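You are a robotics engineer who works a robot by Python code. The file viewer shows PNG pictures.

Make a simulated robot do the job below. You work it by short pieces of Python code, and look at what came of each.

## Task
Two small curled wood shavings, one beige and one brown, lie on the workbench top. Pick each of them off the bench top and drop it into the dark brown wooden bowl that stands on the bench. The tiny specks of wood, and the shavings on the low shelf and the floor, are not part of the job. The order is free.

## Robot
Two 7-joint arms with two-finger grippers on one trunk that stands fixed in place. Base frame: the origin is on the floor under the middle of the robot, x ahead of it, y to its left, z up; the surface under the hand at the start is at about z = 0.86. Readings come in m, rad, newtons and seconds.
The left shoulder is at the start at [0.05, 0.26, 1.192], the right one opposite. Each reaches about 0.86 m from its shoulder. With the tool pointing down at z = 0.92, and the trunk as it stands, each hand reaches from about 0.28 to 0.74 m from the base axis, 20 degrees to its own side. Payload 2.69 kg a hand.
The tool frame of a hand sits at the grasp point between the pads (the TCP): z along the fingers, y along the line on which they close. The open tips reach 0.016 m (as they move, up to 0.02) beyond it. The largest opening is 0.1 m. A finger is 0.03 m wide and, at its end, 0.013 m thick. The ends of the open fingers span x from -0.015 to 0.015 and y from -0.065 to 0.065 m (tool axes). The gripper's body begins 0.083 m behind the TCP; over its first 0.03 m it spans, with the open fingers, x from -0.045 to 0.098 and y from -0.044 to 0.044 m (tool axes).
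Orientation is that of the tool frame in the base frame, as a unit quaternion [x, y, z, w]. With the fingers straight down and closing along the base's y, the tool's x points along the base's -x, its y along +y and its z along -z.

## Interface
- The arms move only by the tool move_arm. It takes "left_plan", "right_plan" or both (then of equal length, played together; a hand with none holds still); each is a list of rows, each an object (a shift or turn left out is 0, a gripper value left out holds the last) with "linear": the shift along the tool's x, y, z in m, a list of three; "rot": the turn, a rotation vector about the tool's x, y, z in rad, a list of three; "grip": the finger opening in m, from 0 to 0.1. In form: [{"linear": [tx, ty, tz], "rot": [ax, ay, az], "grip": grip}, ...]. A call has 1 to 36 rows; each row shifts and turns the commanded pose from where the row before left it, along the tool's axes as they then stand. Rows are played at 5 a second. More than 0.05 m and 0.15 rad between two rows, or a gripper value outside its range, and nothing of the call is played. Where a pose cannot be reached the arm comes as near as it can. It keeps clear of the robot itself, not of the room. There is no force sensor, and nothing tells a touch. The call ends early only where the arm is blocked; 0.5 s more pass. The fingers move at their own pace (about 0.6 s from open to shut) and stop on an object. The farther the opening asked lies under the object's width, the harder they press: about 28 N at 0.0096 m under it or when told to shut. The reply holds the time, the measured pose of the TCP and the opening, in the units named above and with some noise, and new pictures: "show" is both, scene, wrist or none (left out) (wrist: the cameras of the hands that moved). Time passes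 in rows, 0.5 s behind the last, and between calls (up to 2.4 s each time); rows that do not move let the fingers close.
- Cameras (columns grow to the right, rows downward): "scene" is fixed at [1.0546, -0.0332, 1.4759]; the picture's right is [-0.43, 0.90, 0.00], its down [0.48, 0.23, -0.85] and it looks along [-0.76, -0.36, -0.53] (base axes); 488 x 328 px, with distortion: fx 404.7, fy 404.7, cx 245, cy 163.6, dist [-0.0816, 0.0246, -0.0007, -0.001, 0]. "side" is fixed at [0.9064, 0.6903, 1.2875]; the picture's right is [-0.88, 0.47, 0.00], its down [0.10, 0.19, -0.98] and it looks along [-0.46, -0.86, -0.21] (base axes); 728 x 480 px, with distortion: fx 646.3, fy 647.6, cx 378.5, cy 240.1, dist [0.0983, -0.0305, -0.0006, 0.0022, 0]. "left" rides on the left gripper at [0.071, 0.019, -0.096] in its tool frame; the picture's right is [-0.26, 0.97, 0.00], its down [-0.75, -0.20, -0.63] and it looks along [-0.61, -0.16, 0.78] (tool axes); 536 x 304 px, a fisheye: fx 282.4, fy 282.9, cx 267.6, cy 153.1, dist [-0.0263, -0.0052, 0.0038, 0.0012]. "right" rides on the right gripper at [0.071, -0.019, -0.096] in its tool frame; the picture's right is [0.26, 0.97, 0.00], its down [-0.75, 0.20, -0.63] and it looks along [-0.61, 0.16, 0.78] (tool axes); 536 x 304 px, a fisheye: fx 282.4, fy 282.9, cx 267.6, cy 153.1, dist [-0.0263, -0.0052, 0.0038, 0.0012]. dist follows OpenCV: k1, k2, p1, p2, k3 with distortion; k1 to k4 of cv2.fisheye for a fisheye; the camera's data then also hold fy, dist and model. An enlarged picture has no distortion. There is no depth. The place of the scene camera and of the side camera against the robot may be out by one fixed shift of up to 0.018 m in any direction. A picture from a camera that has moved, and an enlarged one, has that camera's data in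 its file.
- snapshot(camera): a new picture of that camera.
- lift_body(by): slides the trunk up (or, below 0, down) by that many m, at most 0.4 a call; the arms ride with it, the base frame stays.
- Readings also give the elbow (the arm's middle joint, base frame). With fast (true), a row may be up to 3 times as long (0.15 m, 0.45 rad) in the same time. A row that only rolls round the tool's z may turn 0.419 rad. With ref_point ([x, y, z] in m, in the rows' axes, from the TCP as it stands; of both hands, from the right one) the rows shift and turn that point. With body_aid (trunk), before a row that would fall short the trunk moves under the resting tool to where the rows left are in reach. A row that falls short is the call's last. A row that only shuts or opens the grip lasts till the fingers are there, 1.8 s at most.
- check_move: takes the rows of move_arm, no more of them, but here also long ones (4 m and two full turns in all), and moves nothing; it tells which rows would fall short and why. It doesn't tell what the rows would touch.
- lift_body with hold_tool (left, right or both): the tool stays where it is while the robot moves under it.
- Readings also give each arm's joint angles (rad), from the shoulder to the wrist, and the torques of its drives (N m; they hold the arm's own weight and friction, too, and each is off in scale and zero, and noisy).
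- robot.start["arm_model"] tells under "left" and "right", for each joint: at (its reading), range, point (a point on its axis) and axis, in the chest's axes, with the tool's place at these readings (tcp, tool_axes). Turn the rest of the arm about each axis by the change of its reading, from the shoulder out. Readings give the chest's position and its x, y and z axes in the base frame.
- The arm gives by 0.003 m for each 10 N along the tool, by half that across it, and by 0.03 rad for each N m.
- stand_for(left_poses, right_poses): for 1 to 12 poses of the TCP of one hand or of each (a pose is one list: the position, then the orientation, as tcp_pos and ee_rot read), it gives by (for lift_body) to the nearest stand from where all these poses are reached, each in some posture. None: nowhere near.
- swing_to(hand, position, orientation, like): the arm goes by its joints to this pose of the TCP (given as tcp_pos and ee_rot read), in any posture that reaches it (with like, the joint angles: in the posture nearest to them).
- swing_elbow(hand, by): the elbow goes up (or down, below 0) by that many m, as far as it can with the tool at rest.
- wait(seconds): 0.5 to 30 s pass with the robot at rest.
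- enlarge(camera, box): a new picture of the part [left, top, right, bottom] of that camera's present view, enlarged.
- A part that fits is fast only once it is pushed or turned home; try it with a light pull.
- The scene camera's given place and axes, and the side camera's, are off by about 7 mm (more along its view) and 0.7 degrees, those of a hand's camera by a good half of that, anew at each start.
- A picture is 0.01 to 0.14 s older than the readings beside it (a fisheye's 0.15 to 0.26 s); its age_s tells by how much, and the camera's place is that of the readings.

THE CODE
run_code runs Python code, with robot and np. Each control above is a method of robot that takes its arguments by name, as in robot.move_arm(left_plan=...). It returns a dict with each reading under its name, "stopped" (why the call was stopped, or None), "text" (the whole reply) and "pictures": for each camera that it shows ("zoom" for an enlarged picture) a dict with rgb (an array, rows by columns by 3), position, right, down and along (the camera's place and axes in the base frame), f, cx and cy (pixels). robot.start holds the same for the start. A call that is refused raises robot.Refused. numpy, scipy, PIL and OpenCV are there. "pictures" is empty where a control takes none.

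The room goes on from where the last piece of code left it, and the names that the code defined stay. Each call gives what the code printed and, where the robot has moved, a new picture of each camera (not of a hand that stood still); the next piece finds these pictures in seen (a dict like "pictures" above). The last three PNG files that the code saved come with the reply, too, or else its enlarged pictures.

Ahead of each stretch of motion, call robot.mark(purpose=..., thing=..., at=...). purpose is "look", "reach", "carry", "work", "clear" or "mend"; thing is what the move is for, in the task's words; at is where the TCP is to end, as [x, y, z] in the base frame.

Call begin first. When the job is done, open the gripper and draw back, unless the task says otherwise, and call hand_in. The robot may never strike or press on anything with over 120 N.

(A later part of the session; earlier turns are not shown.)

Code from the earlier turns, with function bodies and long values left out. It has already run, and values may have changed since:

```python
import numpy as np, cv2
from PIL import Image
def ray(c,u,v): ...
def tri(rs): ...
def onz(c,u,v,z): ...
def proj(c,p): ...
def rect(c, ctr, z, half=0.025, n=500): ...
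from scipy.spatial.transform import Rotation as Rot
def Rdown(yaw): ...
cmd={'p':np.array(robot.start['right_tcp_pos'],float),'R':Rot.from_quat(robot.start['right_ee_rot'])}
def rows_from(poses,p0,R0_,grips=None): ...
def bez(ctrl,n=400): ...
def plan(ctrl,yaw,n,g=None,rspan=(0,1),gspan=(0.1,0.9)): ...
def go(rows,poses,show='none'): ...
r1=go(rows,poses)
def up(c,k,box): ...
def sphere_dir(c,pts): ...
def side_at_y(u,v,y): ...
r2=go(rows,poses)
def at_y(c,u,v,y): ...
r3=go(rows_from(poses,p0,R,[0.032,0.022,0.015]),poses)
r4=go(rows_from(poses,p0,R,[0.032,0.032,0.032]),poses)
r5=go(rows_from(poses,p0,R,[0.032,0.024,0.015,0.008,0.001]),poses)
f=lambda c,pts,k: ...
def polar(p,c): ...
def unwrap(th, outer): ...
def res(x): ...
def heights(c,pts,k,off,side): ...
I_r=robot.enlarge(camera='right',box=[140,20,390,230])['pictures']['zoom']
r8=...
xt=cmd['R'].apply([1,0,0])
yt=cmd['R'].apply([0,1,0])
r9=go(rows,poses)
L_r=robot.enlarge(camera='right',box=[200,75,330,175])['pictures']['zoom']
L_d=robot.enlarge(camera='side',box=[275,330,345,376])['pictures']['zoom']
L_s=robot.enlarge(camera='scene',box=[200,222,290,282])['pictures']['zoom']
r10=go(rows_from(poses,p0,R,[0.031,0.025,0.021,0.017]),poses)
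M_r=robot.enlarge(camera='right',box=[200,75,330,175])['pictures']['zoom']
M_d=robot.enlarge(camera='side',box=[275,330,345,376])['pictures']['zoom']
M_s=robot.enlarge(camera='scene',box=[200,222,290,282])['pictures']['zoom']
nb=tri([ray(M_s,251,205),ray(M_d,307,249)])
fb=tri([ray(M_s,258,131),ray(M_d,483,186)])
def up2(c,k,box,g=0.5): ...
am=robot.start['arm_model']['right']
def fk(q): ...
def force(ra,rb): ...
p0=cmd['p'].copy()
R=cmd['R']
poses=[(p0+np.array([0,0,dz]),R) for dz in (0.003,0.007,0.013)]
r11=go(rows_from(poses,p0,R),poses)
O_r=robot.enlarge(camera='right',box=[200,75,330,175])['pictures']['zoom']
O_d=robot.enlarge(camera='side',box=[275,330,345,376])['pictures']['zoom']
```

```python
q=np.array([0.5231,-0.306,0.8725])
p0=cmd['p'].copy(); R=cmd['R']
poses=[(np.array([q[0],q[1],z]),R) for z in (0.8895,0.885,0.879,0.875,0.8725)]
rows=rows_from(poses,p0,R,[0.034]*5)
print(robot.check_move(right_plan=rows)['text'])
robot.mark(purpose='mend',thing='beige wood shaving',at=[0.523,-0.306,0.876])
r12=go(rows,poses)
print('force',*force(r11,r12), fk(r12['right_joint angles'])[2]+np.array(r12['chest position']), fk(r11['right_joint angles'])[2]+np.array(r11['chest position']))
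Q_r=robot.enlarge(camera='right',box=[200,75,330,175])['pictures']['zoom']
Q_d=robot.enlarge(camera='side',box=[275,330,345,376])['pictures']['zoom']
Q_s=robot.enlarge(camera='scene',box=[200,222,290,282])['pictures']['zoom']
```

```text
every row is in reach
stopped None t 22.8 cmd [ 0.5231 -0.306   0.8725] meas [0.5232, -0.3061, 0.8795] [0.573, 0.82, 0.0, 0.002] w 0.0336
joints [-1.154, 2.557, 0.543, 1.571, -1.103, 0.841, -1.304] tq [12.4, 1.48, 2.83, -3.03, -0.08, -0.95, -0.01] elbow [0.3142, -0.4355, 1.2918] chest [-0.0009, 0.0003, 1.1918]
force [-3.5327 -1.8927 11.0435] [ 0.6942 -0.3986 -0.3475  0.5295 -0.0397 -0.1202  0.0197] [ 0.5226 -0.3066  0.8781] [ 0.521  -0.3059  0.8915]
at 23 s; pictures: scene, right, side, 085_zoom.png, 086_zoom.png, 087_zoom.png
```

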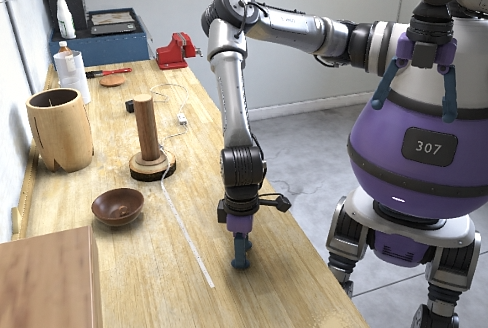

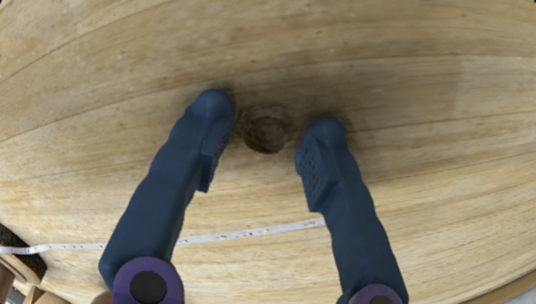

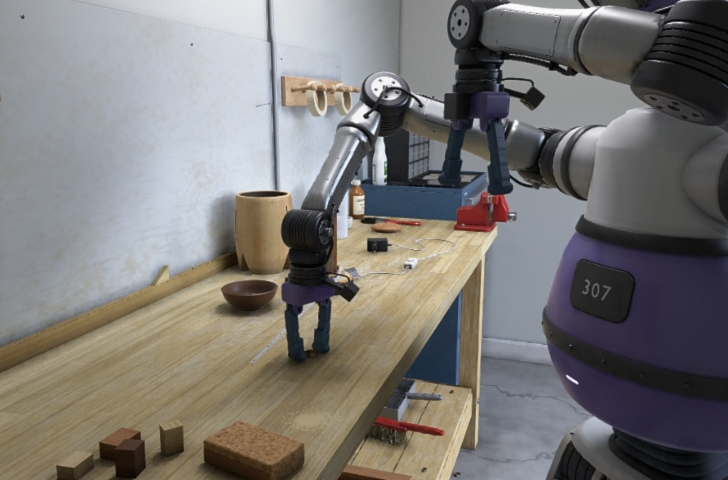

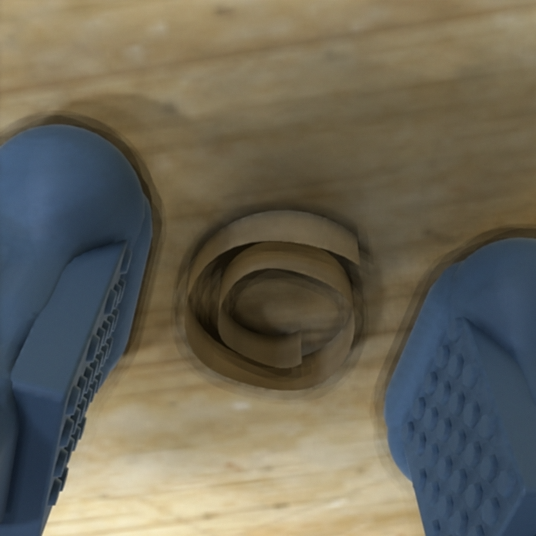

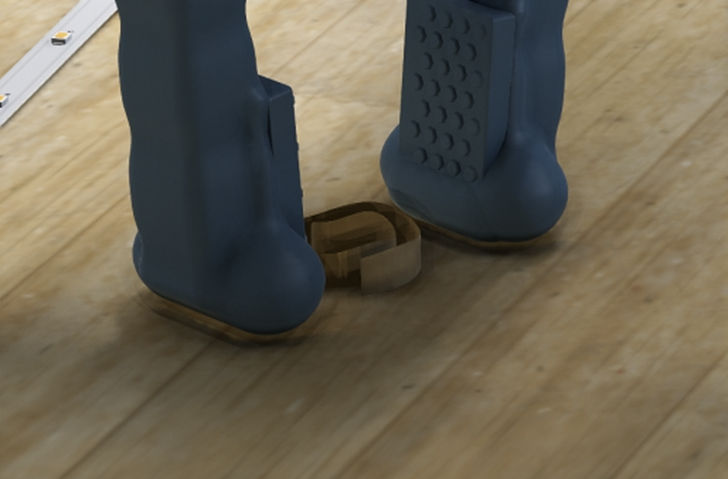

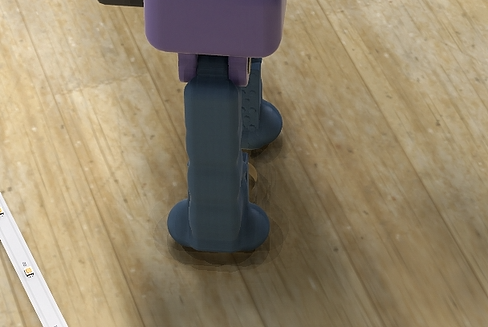

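```python
p0=cmd['p'].copy(); R=cmd['R']; q=p0+np.array([0,0,0.002])-0.0005*yt
poses=[(q,R)]*5
r13=go(rows_from(poses,p0,R,[0.030,0.0265,0.023,0.023,0.019]),poses)
print('force',*force(r11,r13), fk(r13['right_joint angles'])[2]+np.array(r13['chest position']))
U_r=robot.enlarge(camera='right',box=[200,75,330,175])['pictures']['zoom']
U_d=robot.enlarge(camera='side',box=[275,330,345,376])['pictures']['zoom']
U_s=robot.enlarge(camera='scene',box=[200,222,290,282])['pictures']['zoom']
Image.fromarray(up2(U_r,1.5,(0,0,536,536),0.6)).save('a.png');Image.fromarray(up2(U_d,1.5,(0,0,728,480),0.6)).save('b.png');Image.fromarray(U_s['rgb']).save('c.png')
```

```text
stopped None t 29.0 cmd [ 0.5226 -0.3062  0.8745] meas [0.523, -0.3065, 0.8805] [0.573, 0.82, -0.001, 0.003] w 0.0197
joints [-1.15, 2.559, 0.541, 1.574, -1.105, 0.84, -1.3] tq [12.11, 2.01, 2.67, -3.2, -0.04, -0.43, 0.02] elbow [0.3142, -0.4355, 1.2918] chest [-0.0008, 0.0002, 1.1918]
force [-1.9118 -0.9782  9.5173] [ 0.2198  0.4482 -0.1572  0.1216 -0.0348 -0.0109  0.0497] [ 0.5229 -0.3064  0.8792]
at 29 s; pictures: scene, right, side, a.png, b.png, c.png
```

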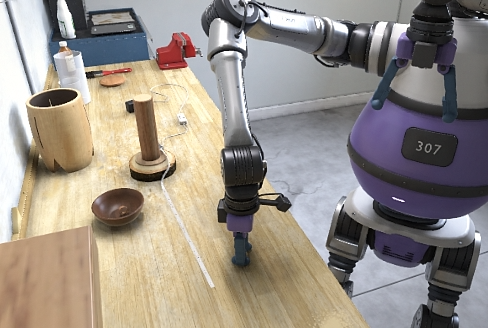

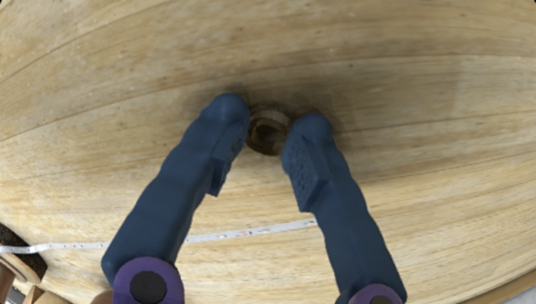

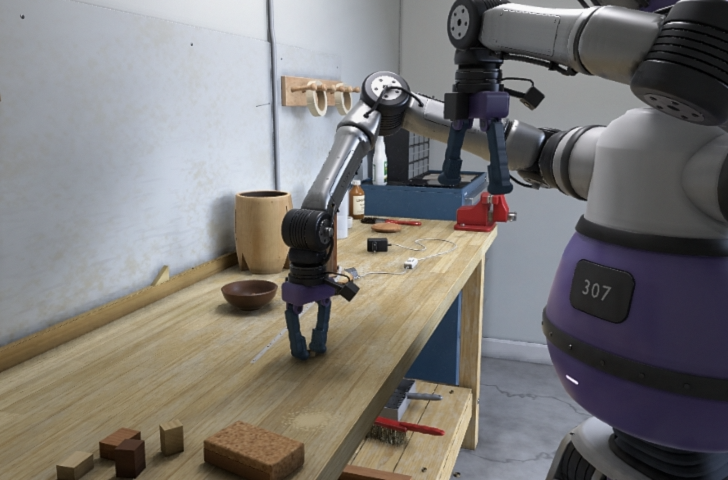

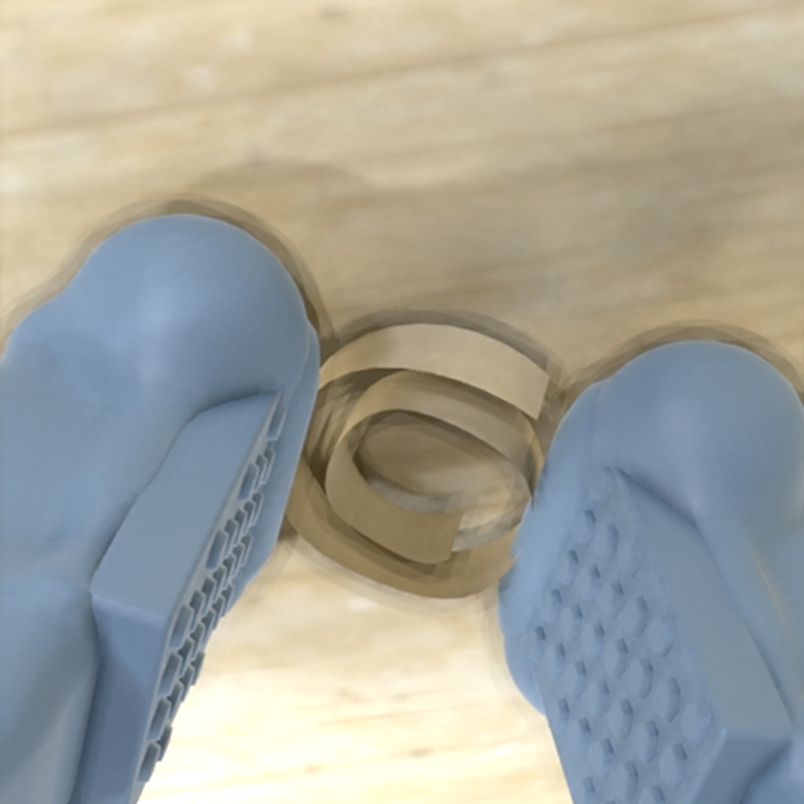

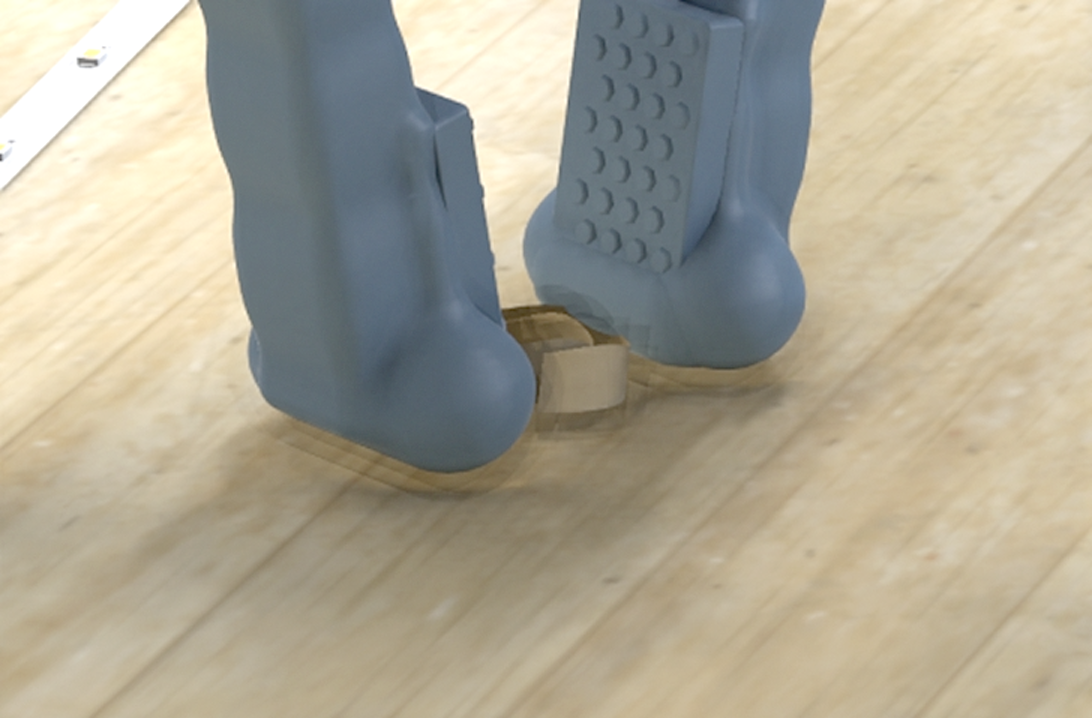

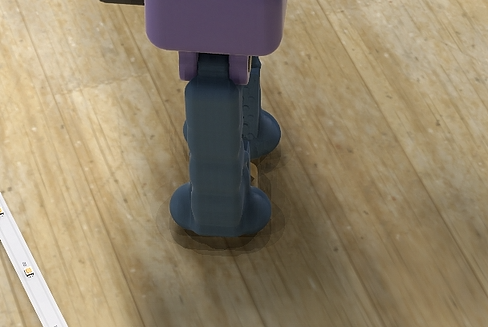

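```python
robot.mark(purpose='mend',thing='beige wood shaving',at=[0.512,-0.310,0.881])
p0=cmd['p'].copy(); R=cmd['R']
poses=[(p0-s*yt+np.array([0,0,dz]),R) for s,dz in [(0.0015,0),(0.003,0),(0.0048,0.0005)]]
r14=go(rows_from(poses,p0,R,[None,None,0.0155]),poses)
def look(r):
    print('force',*force(r11,r), fk(r['right_joint angles'])[2]+np.array(r['chest position']))
    a=robot.enlarge(camera='right',box=[200,75,330,175])['pictures']['zoom']
    b=robot.enlarge(camera='side',box=[278,328,348,374])['pictures']['zoom']
    Image.fromarray(up2(a,1.5,(0,0,536,536),0.6)).save('a.png');Image.fromarray(up2(b,1.5,(0,0,728,480),0.6)).save('b.png')
    return a,b
V_r,V_d=look(r14)
```

```text
stopped None t 30.1 cmd [ 0.5181 -0.3078  0.875 ] meas [0.521, -0.3069, 0.8819] [0.573, 0.82, 0.005, 0.003] w 0.0189
joints [-1.141, 2.546, 0.538, 1.59, -1.11, 0.829, -1.299] tq [9.41, 0.71, 0.86, 0.11, 0.24, 1.35, 0.0] elbow [0.3119, -0.4376, 1.2924] chest [-0.0004, 0.0004, 1.1917]
force [6.4557 0.8136 8.9989] [-0.0041  0.0326  0.3529  0.6647 -0.3095  0.0163  0.0299] [ 0.5212 -0.3069  0.8805]
at 30 s; pictures: scene, side, a.png, b.png
```

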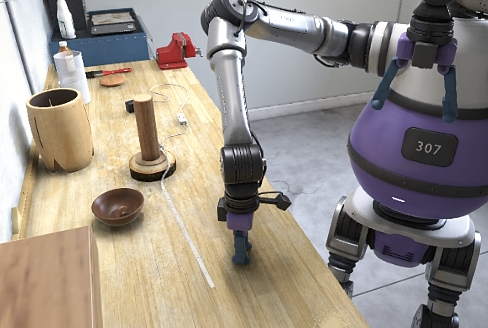

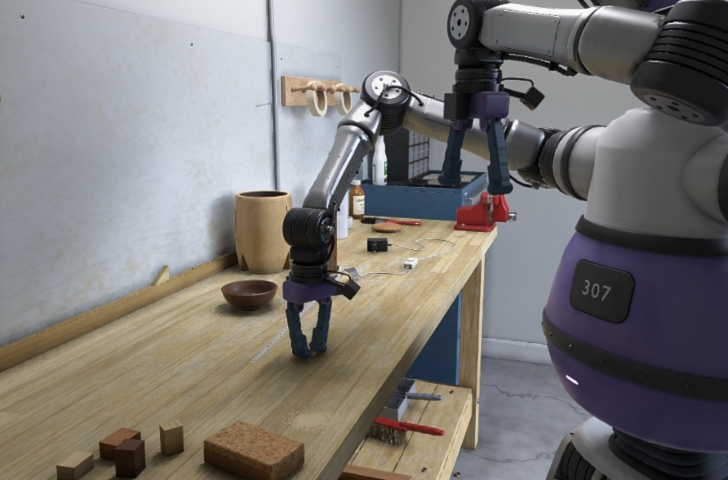

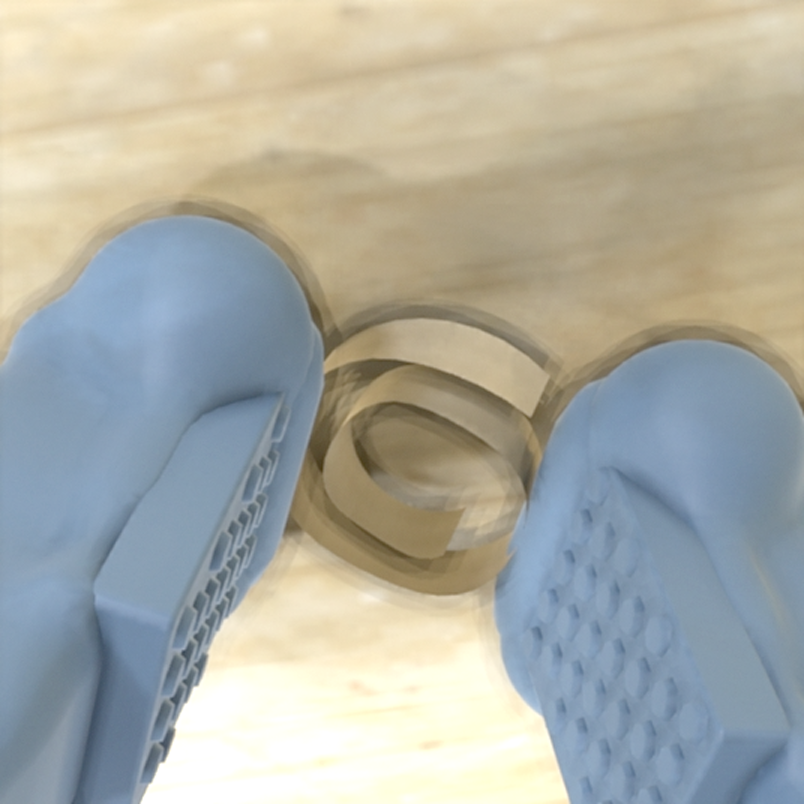

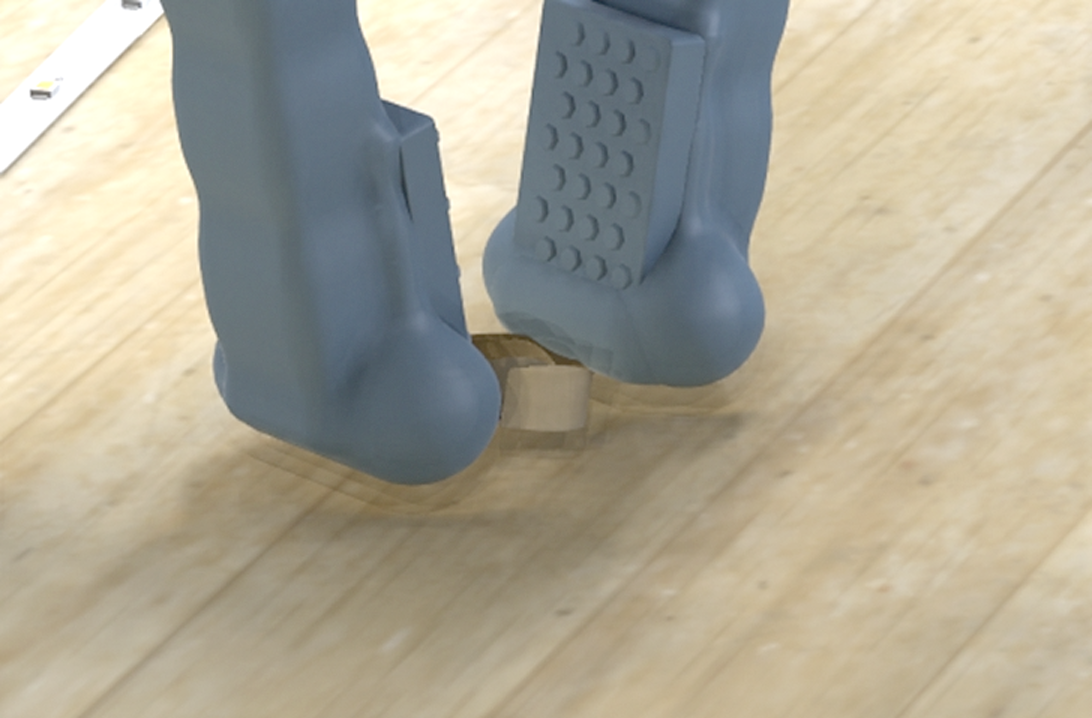

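```python
p0=cmd['p'].copy(); R=cmd['R']; q=p0+0.0025*yt+np.array([0,0,0.0003])
poses=[(q,R),(q,R)]
r15=go(rows_from(poses,p0,R,[None,0.0237]),poses)
W_r,W_d=look(r15)
```

```text
stopped None t 31.0 cmd [ 0.5205 -0.307   0.8753] meas [0.5195, -0.3066, 0.8796] [0.572, 0.82, -0.001, 0.0] w 0.0235
joints [-1.147, 2.552, 0.538, 1.585, -1.107, 0.836, -1.3] tq [14.22, 1.5, 3.51, -3.51, -0.08, -0.75, 0.0] elbow [0.3136, -0.4326, 1.2925] chest [-0.0006, -0.0001, 1.1916]
force [-2.8646 -1.4089  6.6358] [ 0.6281 -0.2778 -0.3304  0.4541 -0.0331 -0.1052  0.0298] [ 0.5198 -0.3072  0.8783]
at 31 s; pictures: scene, right, side, a.png, b.png
```

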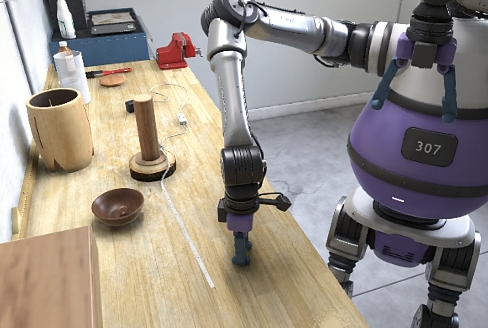

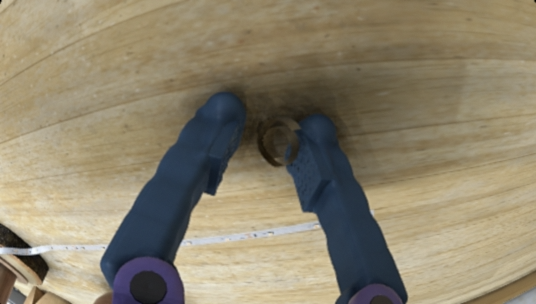

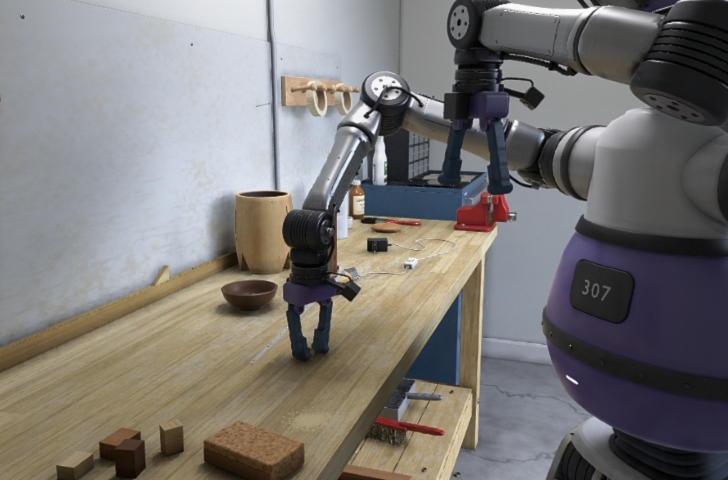

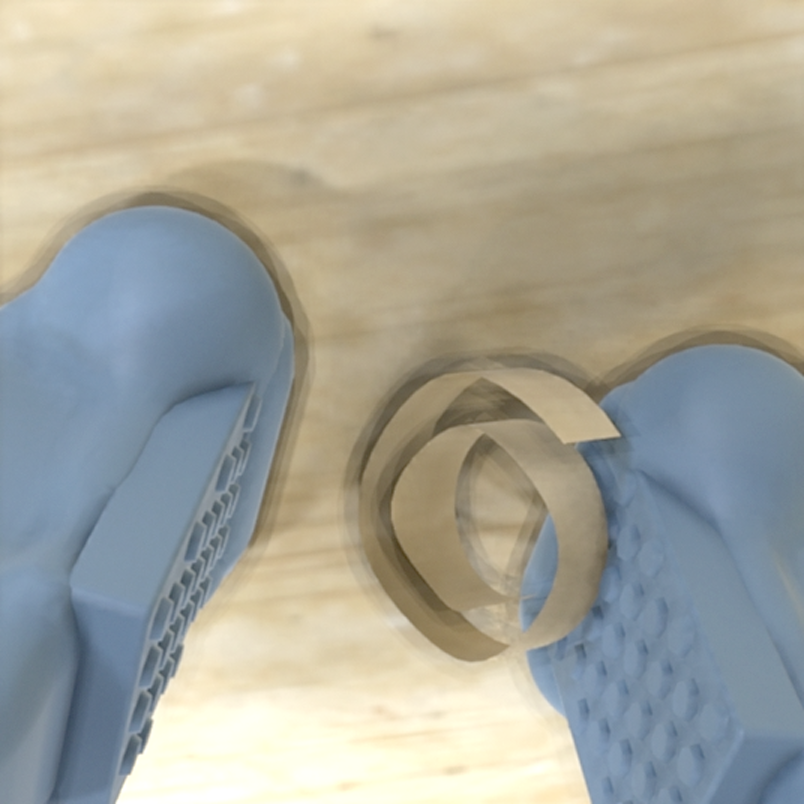

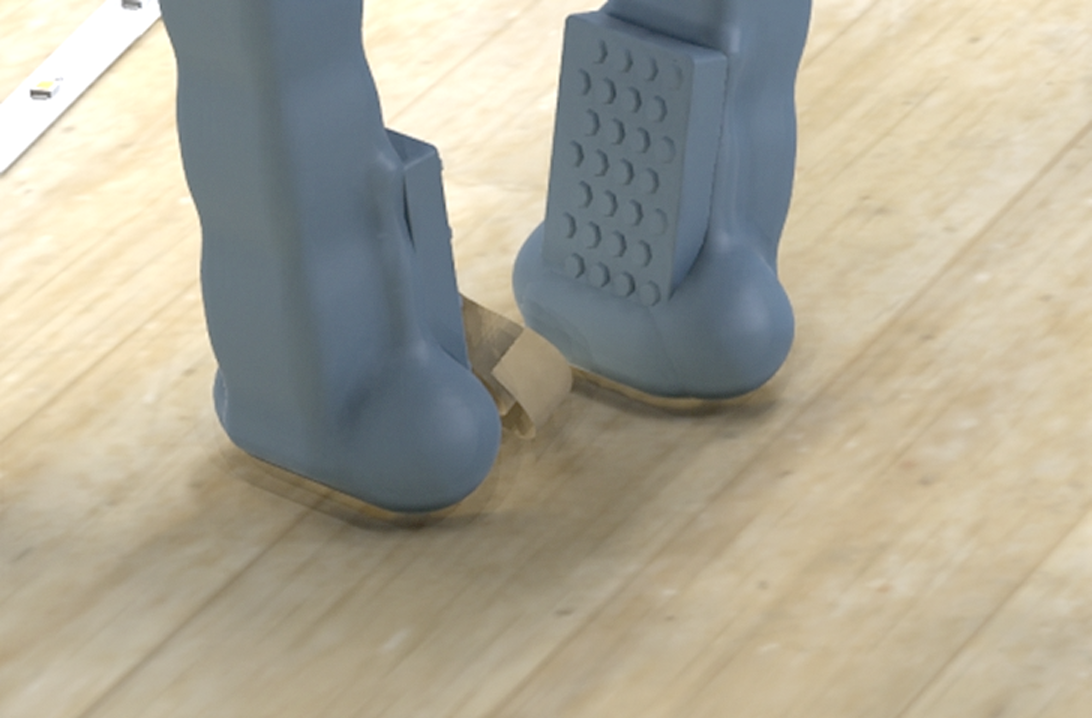

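```python
X_r=robot.enlarge(camera='right',box=[200,75,330,175])['pictures']['zoom']
print('still?',np.abs(X_r['rgb'].astype(int)-W_r['rgb']).mean())
T=np.array(r15['right_tcp_pos'])
def tool(p): d=p-T; return np.array([d@xt,d@yt,p[2]])*1000
for nm,(u,v),z in [('far top edge',(358,520),0.861),('far top edge lower',(385,590),0.862),('near bottom edge',(608,540),0.876),('near top edge',(558,560),0.880),('end top',(565,443),0.878),('end bottom',(621,437),0.8745)]:
    print(nm,tool(onz(W_r,u/1.5,v/1.5,z)))
print('far lip',tool(onz(W_r,262/1.5,500/1.5,0.8675)),'near lip',tool(onz(W_r,535/1.5,550/1.5,0.8675)))
for nm,a,b in [('end top',(565,443),(524,328)),('end bottom',(621,437),(492,373))]:
    print(nm,tri([ray(W_r,a[0]/1.5,a[1]/1.5),ray(W_d,b[0]/1.5,b[1]/1.5)]))
print('flat ref',tri([ray(L_r,361,263),ray(L_d,357.5,260)]),tri([ray(L_r,359,237),ray(L_d,357,294)]))
Y_s=robot.enlarge(camera='scene',box=[215,235,275,275])['pictures']['zoom']
Image.fromarray(up2(X_r,1.5,(0,0,536,536),0.6)).save('a.png');Image.fromarray(up2(Y_s,1.5,(0,0,488,328),0.6)).save('b.png')
```

```text
still? 0.8015171344768693
far top edge [-14.9602  -1.9848 861.    ]
far top edge lower [-21.1434   2.0342 862.    ]
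near bottom edge [ -0.7459  14.4872 876.    ]
near top edge [ -0.6317  10.1829 880.    ]
end top [  8.1273   7.9669 878.    ]
end bottom [  7.4924  12.7581 874.5   ]
far lip [-10.2094 -10.9616 867.5   ] near lip [ -9.3421  11.9042 867.5   ]
end top (array([ 0.519 , -0.292 ,  0.8759]), [0.0067, 0.0067])
end bottom (array([ 0.5235, -0.2909,  0.8721]), [0.007, 0.007])
flat ref (array([ 0.523 , -0.2942,  0.8649]), [0.0071, 0.0071]) (array([ 0.5232, -0.2944,  0.8587]), [0.0071, 0.0071])
at 31 s; pictures: a.png, b.png
```

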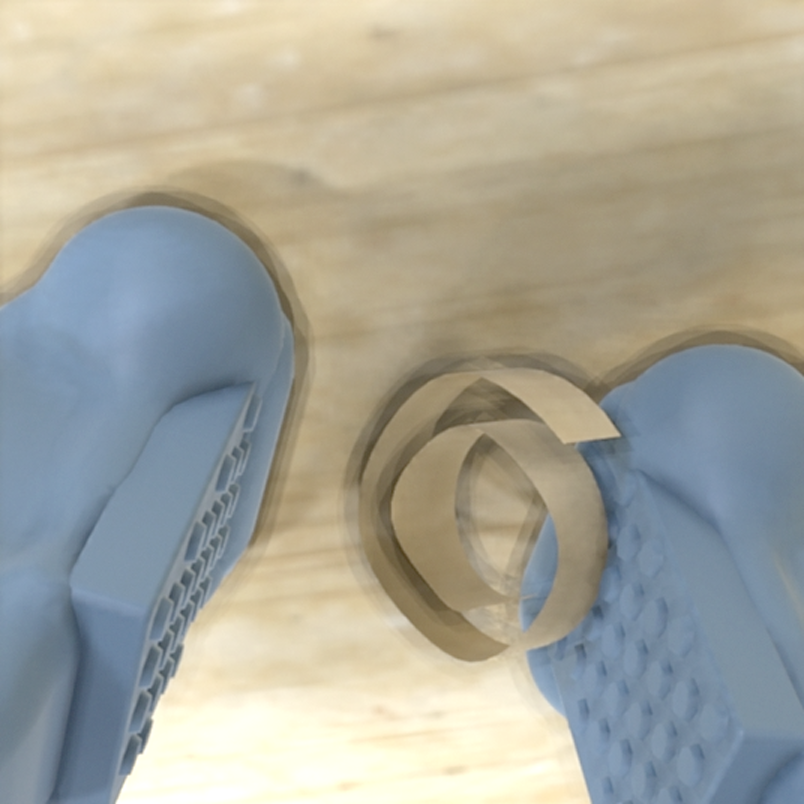

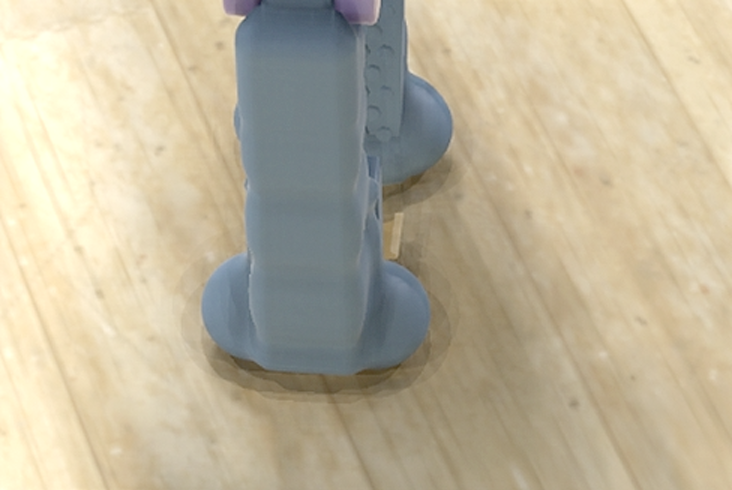

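```python
p0=cmd['p'].copy(); R=cmd['R']; q=p0-0.002*yt+np.array([0,0,0.0035])
poses=[((p0+q)/2,R),(q,R),(q,R),(q,R),(q,R)]
r16=go(rows_from(poses,p0,R,[None,0.018,0.013,0.008,0.001]),poses)
Y_r,Y_d=look(r16)
```

```text
stopped None t 32.8 cmd [ 0.5186 -0.3076  0.8788] meas [0.5179, -0.3091, 0.8811] [0.572, 0.82, -0.001, -0.002] w 0.0074
joints [-1.14, 2.548, 0.534, 1.593, -1.108, 0.836, -1.297] tq [16.43, 1.74, 4.09, -3.96, 0.0, -0.04, 0.0] elbow [0.3102, -0.4332, 1.2932] chest [-0.0007, 0.0003, 1.1927]
force [-0.2814 -0.01   -0.4362] [ 0.3632  0.346  -0.2589  0.1698 -0.0143 -0.0383  0.03  ] [ 0.518  -0.3079  0.8807]
at 33 s; pictures: scene, right, side, a.png, b.png
```

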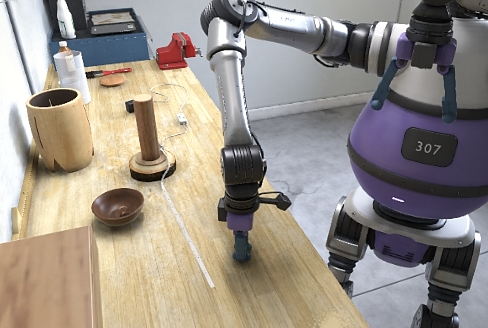

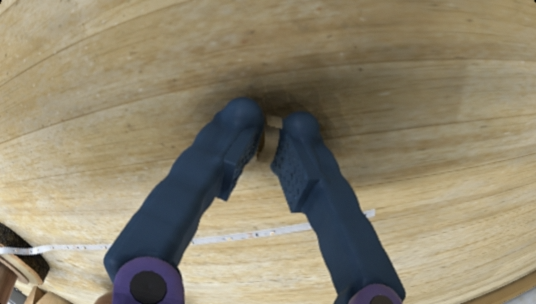

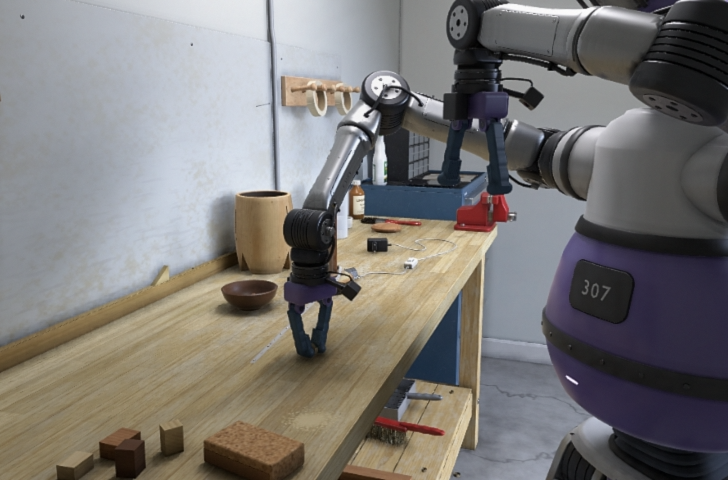

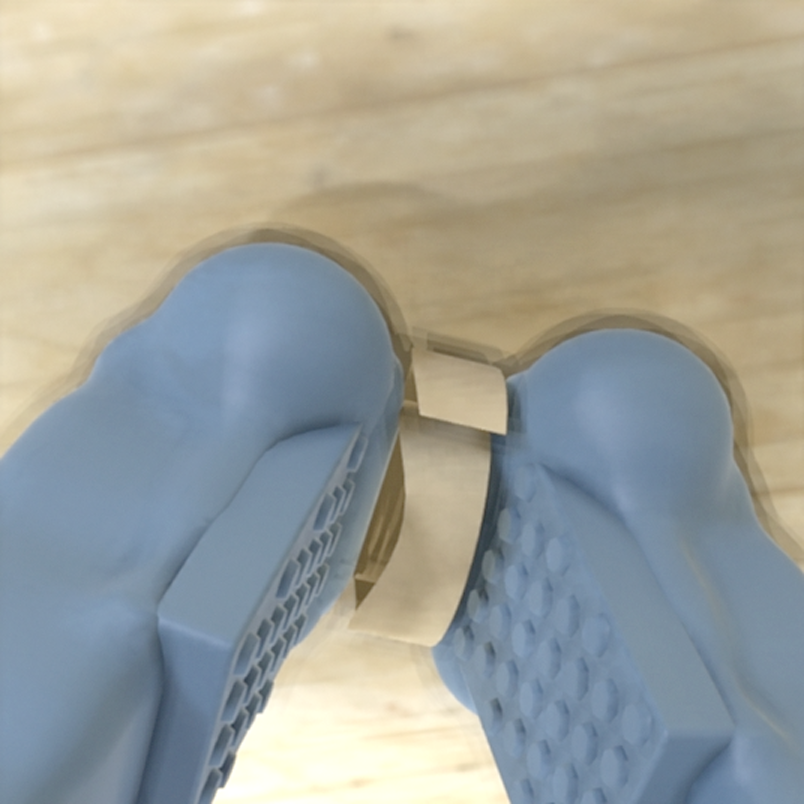

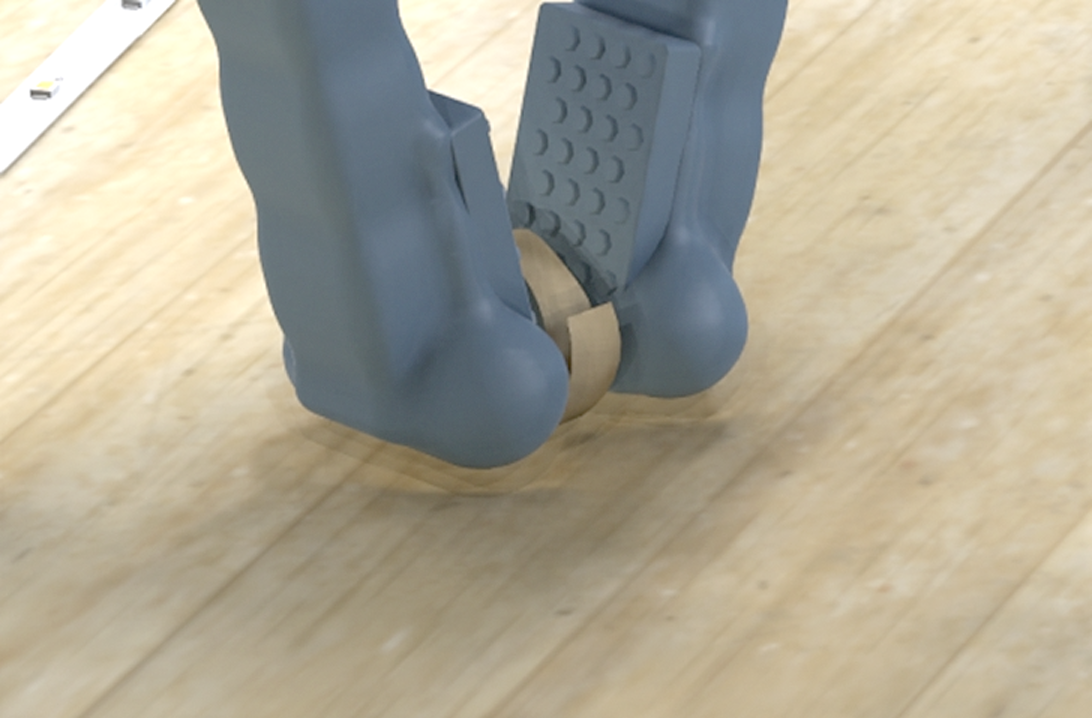

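```python
Z_s=robot.enlarge(camera='scene',box=[78,175,168,240])['pictures']['zoom']
Image.fromarray(up2(Z_s,2,(0,0,488,328),0.7)).save('a.png')
rim=[(33,290),(60,195),(130,130),(270,99),(400,135),(470,210),(494,290),(455,390),(370,450),(260,468),(130,432)]
p=np.array([onz(I_r,u,v,0.901)[:2] for u,v in rim]); A_=np.c_[2*p,np.ones(len(p))]; s=np.linalg.lstsq(A_,(p**2).sum(1),rcond=None)[0]
x35=Rdown(-35).apply([1,0,0]);print('bowl centre',s[:2]+0.0067*x35[:2],'r',np.sqrt(s[2]+s[:2]@s[:2]))
```

```text
bowl centre [ 0.5339 -0.6192] r 0.059619139492704525
at 33 s; pictures: a.png
```

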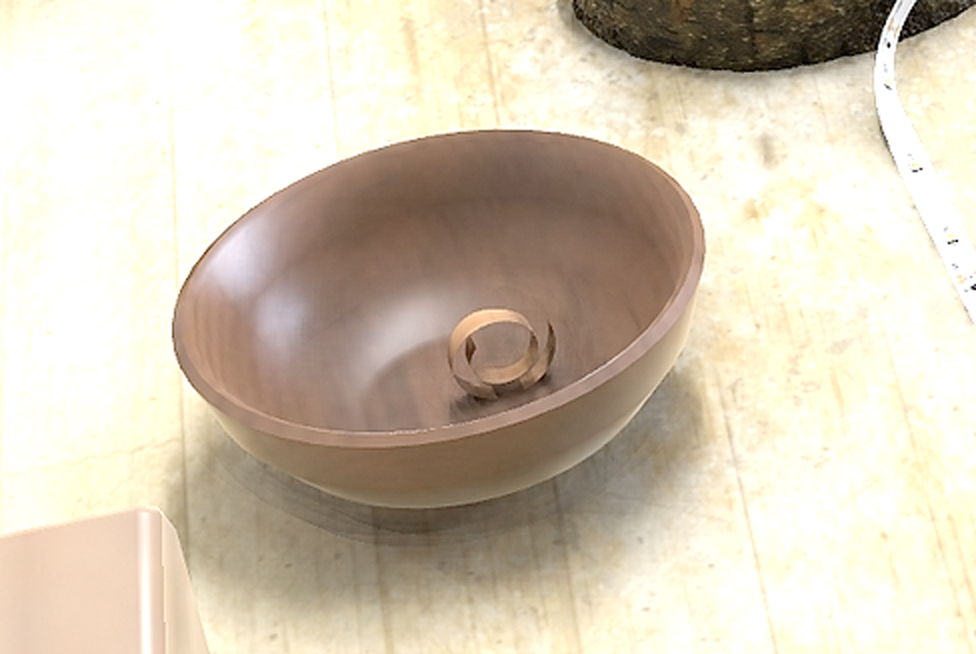

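```python
drop=np.array([0.539,-0.612,0.914])
p0=cmd['p']
ctrl=[(p0[0],p0[1]-0.002,0.98),(0.528,-0.46,0.97),(0.539,-0.618,1.03),drop]
rows,poses=plan(ctrl,-70,13)
for p,R in poses: print(p,round(np.linalg.norm(p[:2]-np.array([0.533,-0.619])),3))
ck=robot.check_move(right_plan=rows)['text'];print(ck)
if 'every row' in ck:
    robot.mark(purpose='carry',thing='beige wood shaving',at=[float(x) for x in drop])
    r17=go(rows,poses)
    robot.enlarge(camera='right',box=[140,10,390,230])
    robot.enlarge(camera='side',box=[200,250,300,326])
```

```text
rows 13 len 0.392 max step 0.041 max rot 0.0
[ 0.5186 -0.3087  0.8903] 0.311
[ 0.519  -0.3155  0.9111] 0.304
[ 0.5202 -0.334   0.9334] 0.285
[ 0.5221 -0.3633  0.9514] 0.256
[ 0.5244 -0.3989  0.9646] 0.22
[ 0.5269 -0.4379  0.9742] 0.181
[ 0.5296 -0.4783  0.9804] 0.141
[ 0.5323 -0.5184  0.9829] 0.101
[ 0.5349 -0.5562  0.9801] 0.063
[ 0.5371 -0.5884  0.9686] 0.031
[ 0.5385 -0.6071  0.9469] 0.013
[ 0.539  -0.612   0.9255] 0.009
[ 0.539 -0.612  0.914] 0.009
right hand would fall short: row 13 (row 13: joint 1 at its end (1 is at the shoulder); short by 0.007 m and 0.0 rad; another posture of the arm reaches the last pose; with body_aid the robot looks for a place from which the rows are in reach)
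at 33 s; pictures: scene, side
```

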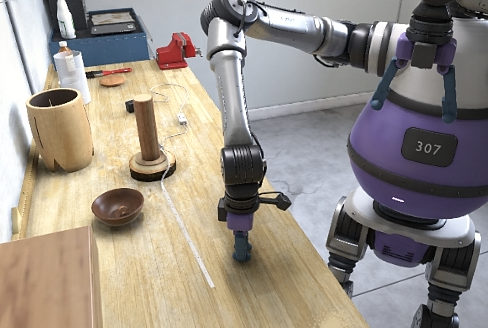

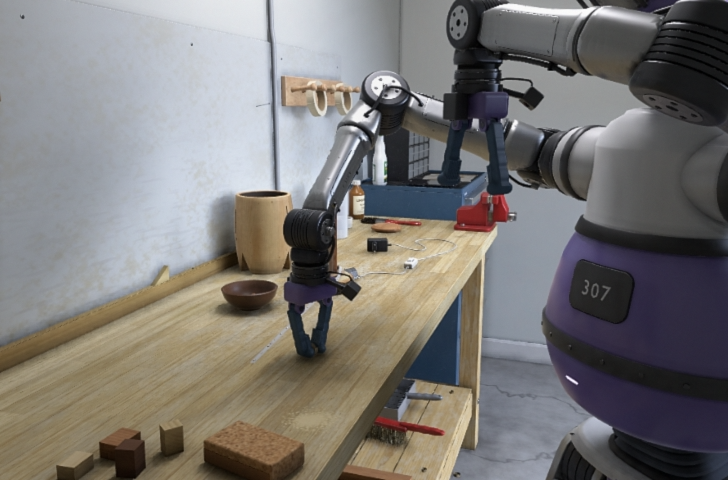

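```python
cands=[]
for yaw,dr in [(-70,(0.536,-0.608,0.917)),(-55,(0.537,-0.61,0.915)),(-45,(0.537,-0.61,0.915)),(-40,(0.537,-0.61,0.915)),(-35,(0.537,-0.61,0.915)),(-70,(0.533,-0.612,0.92))]:
    dr=np.array(dr); ctrl=[(p0[0],p0[1]-0.002,0.98),(0.528,-0.46,0.97),(dr[0],dr[1]-0.006,1.03),dr]
    rows,poses=plan(ctrl,yaw,13,rspan=(0.1,0.85))
    ck=robot.check_move(right_plan=rows)['text'];print(yaw,dr,ck[:140]); cands.append((rows,poses,ck))
```

```text
rows 13 len 0.387 max step 0.0404 max rot 0.0
-70 [ 0.536 -0.608  0.917] every row is in reach
rows 13 len 0.39 max step 0.0407 max rot 0.036
-55 [ 0.537 -0.61   0.915] every row is in reach
rows 13 len 0.39 max step 0.0407 max rot 0.061
-45 [ 0.537 -0.61   0.915] every row is in reach
rows 13 len 0.39 max step 0.0407 max rot 0.073
-40 [ 0.537 -0.61   0.915] every row is in reach
rows 13 len 0.39 max step 0.0407 max rot 0.085
-35 [ 0.537 -0.61   0.915] every row is in reach
rows 13 len 0.389 max step 0.0406 max rot 0.0
-70 [ 0.533 -0.612  0.92 ] every row is in reach
at 33 s; pictures: scene, side
```

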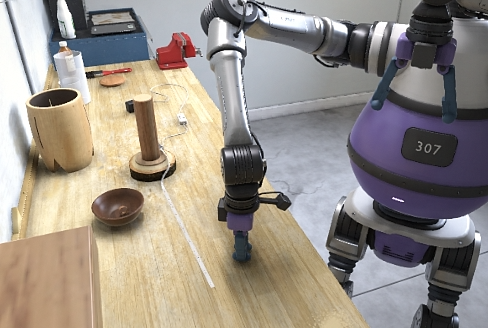

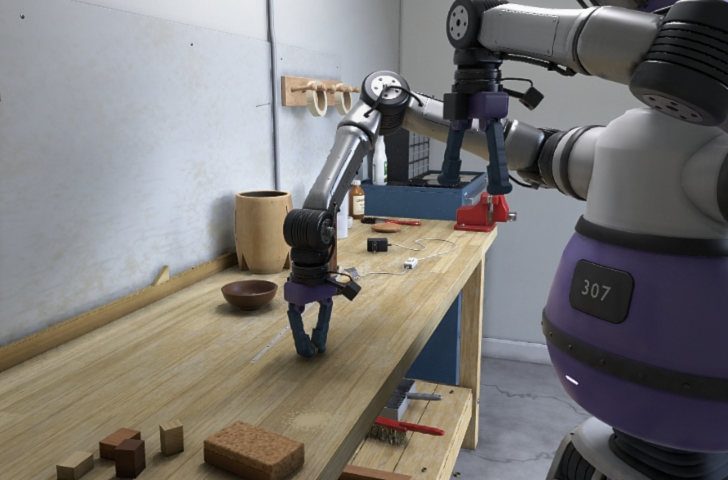

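```python
rows,poses,ck=cands[0]
robot.mark(purpose='carry',thing='beige wood shaving',at=[0.536,-0.608,0.917])
r17=go(rows,poses)
robot.enlarge(camera='right',box=[140,10,390,230])
robot.enlarge(camera='side',box=[200,250,300,326])
```

```text
stopped None t 35.7 cmd [ 0.536 -0.608  0.917] meas [0.5353, -0.6081, 0.9201] [0.571, 0.821, -0.001, -0.001] w 0.0074
joints [-1.164, 2.353, 0.202, 0.909, -0.559, 1.054, -2.307] tq [15.85, 3.59, 2.18, -7.3, -0.05, -0.1, 0.06] elbow [0.2744, -0.4889, 1.2684] chest [-0.0004, 0.0005, 1.1926]
at 36 s; pictures: scene, right, side, 119_zoom.png, 120_zoom.png
```

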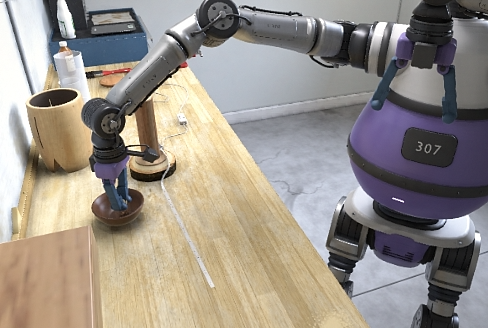

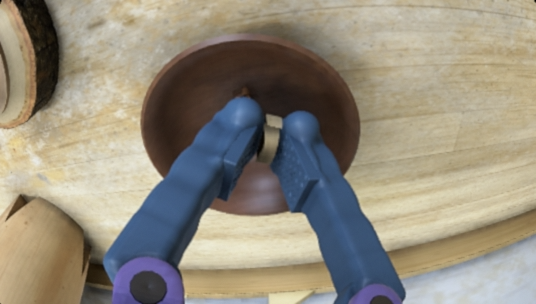

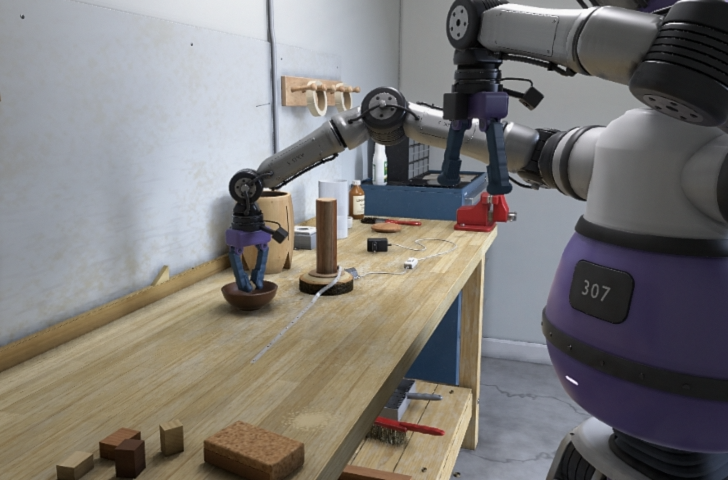

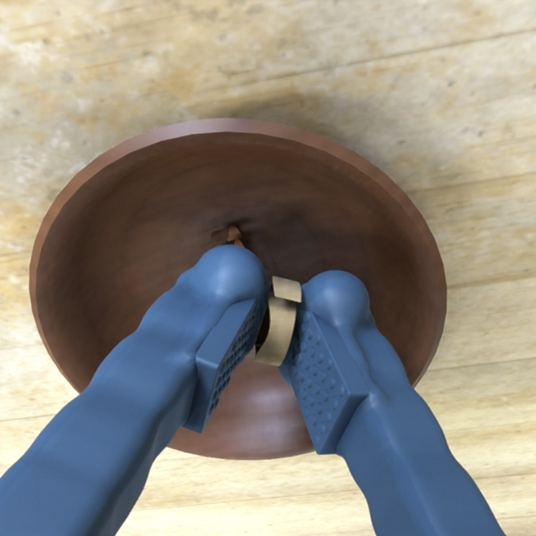

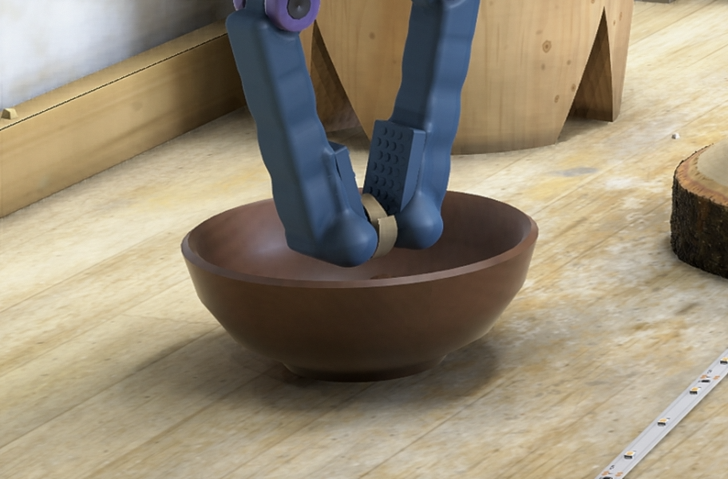

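```python
p0=cmd['p'].copy(); R=cmd['R']
end=np.array([0.48,-0.50,1.07])
rows2,poses2=plan([(p0[0],p0[1],1.02),end],-70,7,g=(0.03,0.1),gspan=(0.3,0.9))
rows=rows_from([(p0,R),(p0,R)],p0,R,[0.018,0.03])+[{'linear':[0,0,0]}]+rows2
print([round(r.get('grip',0),3) for r in rows])
ck=robot.check_move(right_plan=rows)['text'];print(ck)
if 'every row' in ck:
    robot.mark(purpose='clear',thing='beige wood shaving',at=[float(x) for x in end])
    r18=go(rows,poses2)
    e1=robot.enlarge(camera='scene',box=[78,175,168,240])['pictures']['zoom']
    e2=robot.enlarge(camera='side',box=[200,260,300,326])['pictures']['zoom']
```

```text
rows 7 len 0.209 max step 0.0401 max rot 0.0
[0.018, 0.03, 0, 0.03, 0.03, 0.042, 0.065, 0.086, 0.1, 0.1]
every row is in reach
stopped None t 38.8 cmd [ 0.48 -0.5   1.07] meas [0.4808, -0.5011, 1.0709] [0.575, 0.818, -0.001, 0.002] w 0.0997
joints [-0.501, 2.325, 0.117, 1.52, -0.845, 1.189, -1.869] tq [11.85, 7.63, 4.07, -6.23, 0.04, 0.11, -0.07] elbow [0.1754, -0.5026, 1.3851] chest [-0.0007, 0.0005, 1.1927]
at 39 s; pictures: scene, right, side, 124_zoom.png, 125_zoom.png
```

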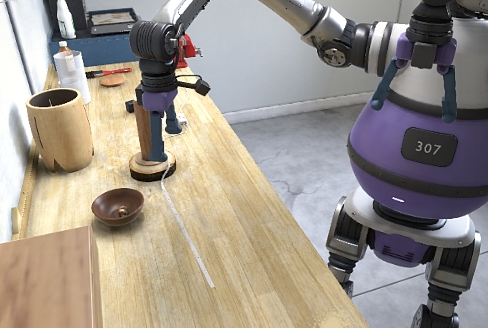

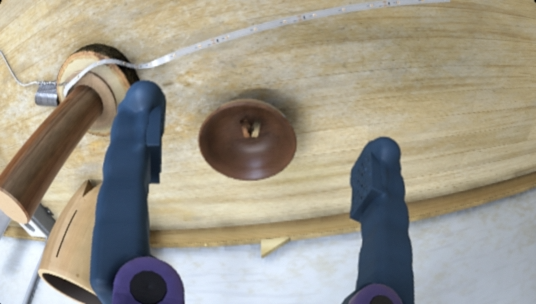

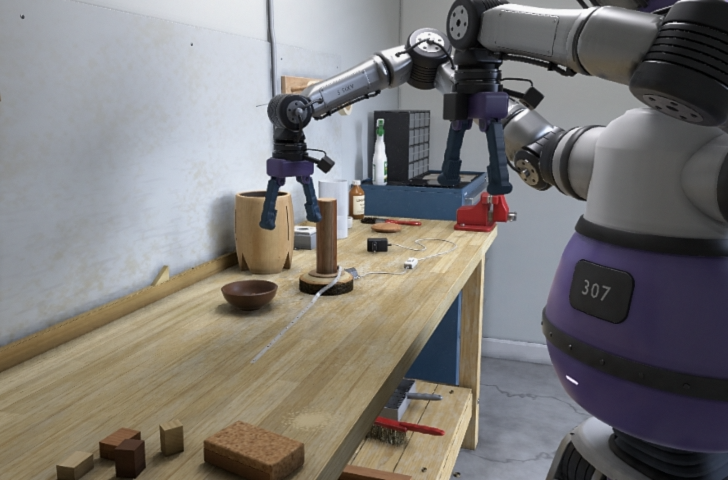

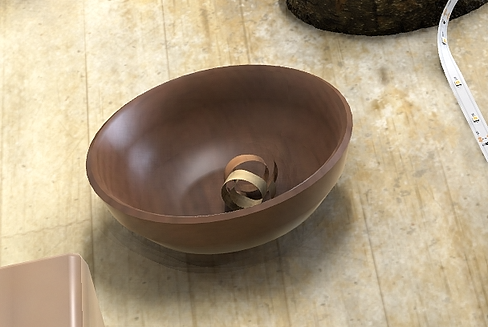

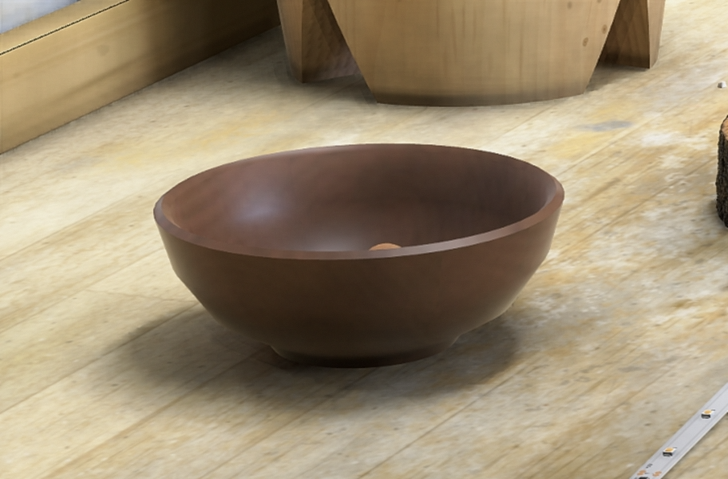

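```python
robot.enlarge(camera='right',box=[190,85,305,190])
robot.enlarge(camera='left',box=[265,175,385,285])
```

```text
at 39 s; pictures: 127_zoom.png, 128_zoom.png
```

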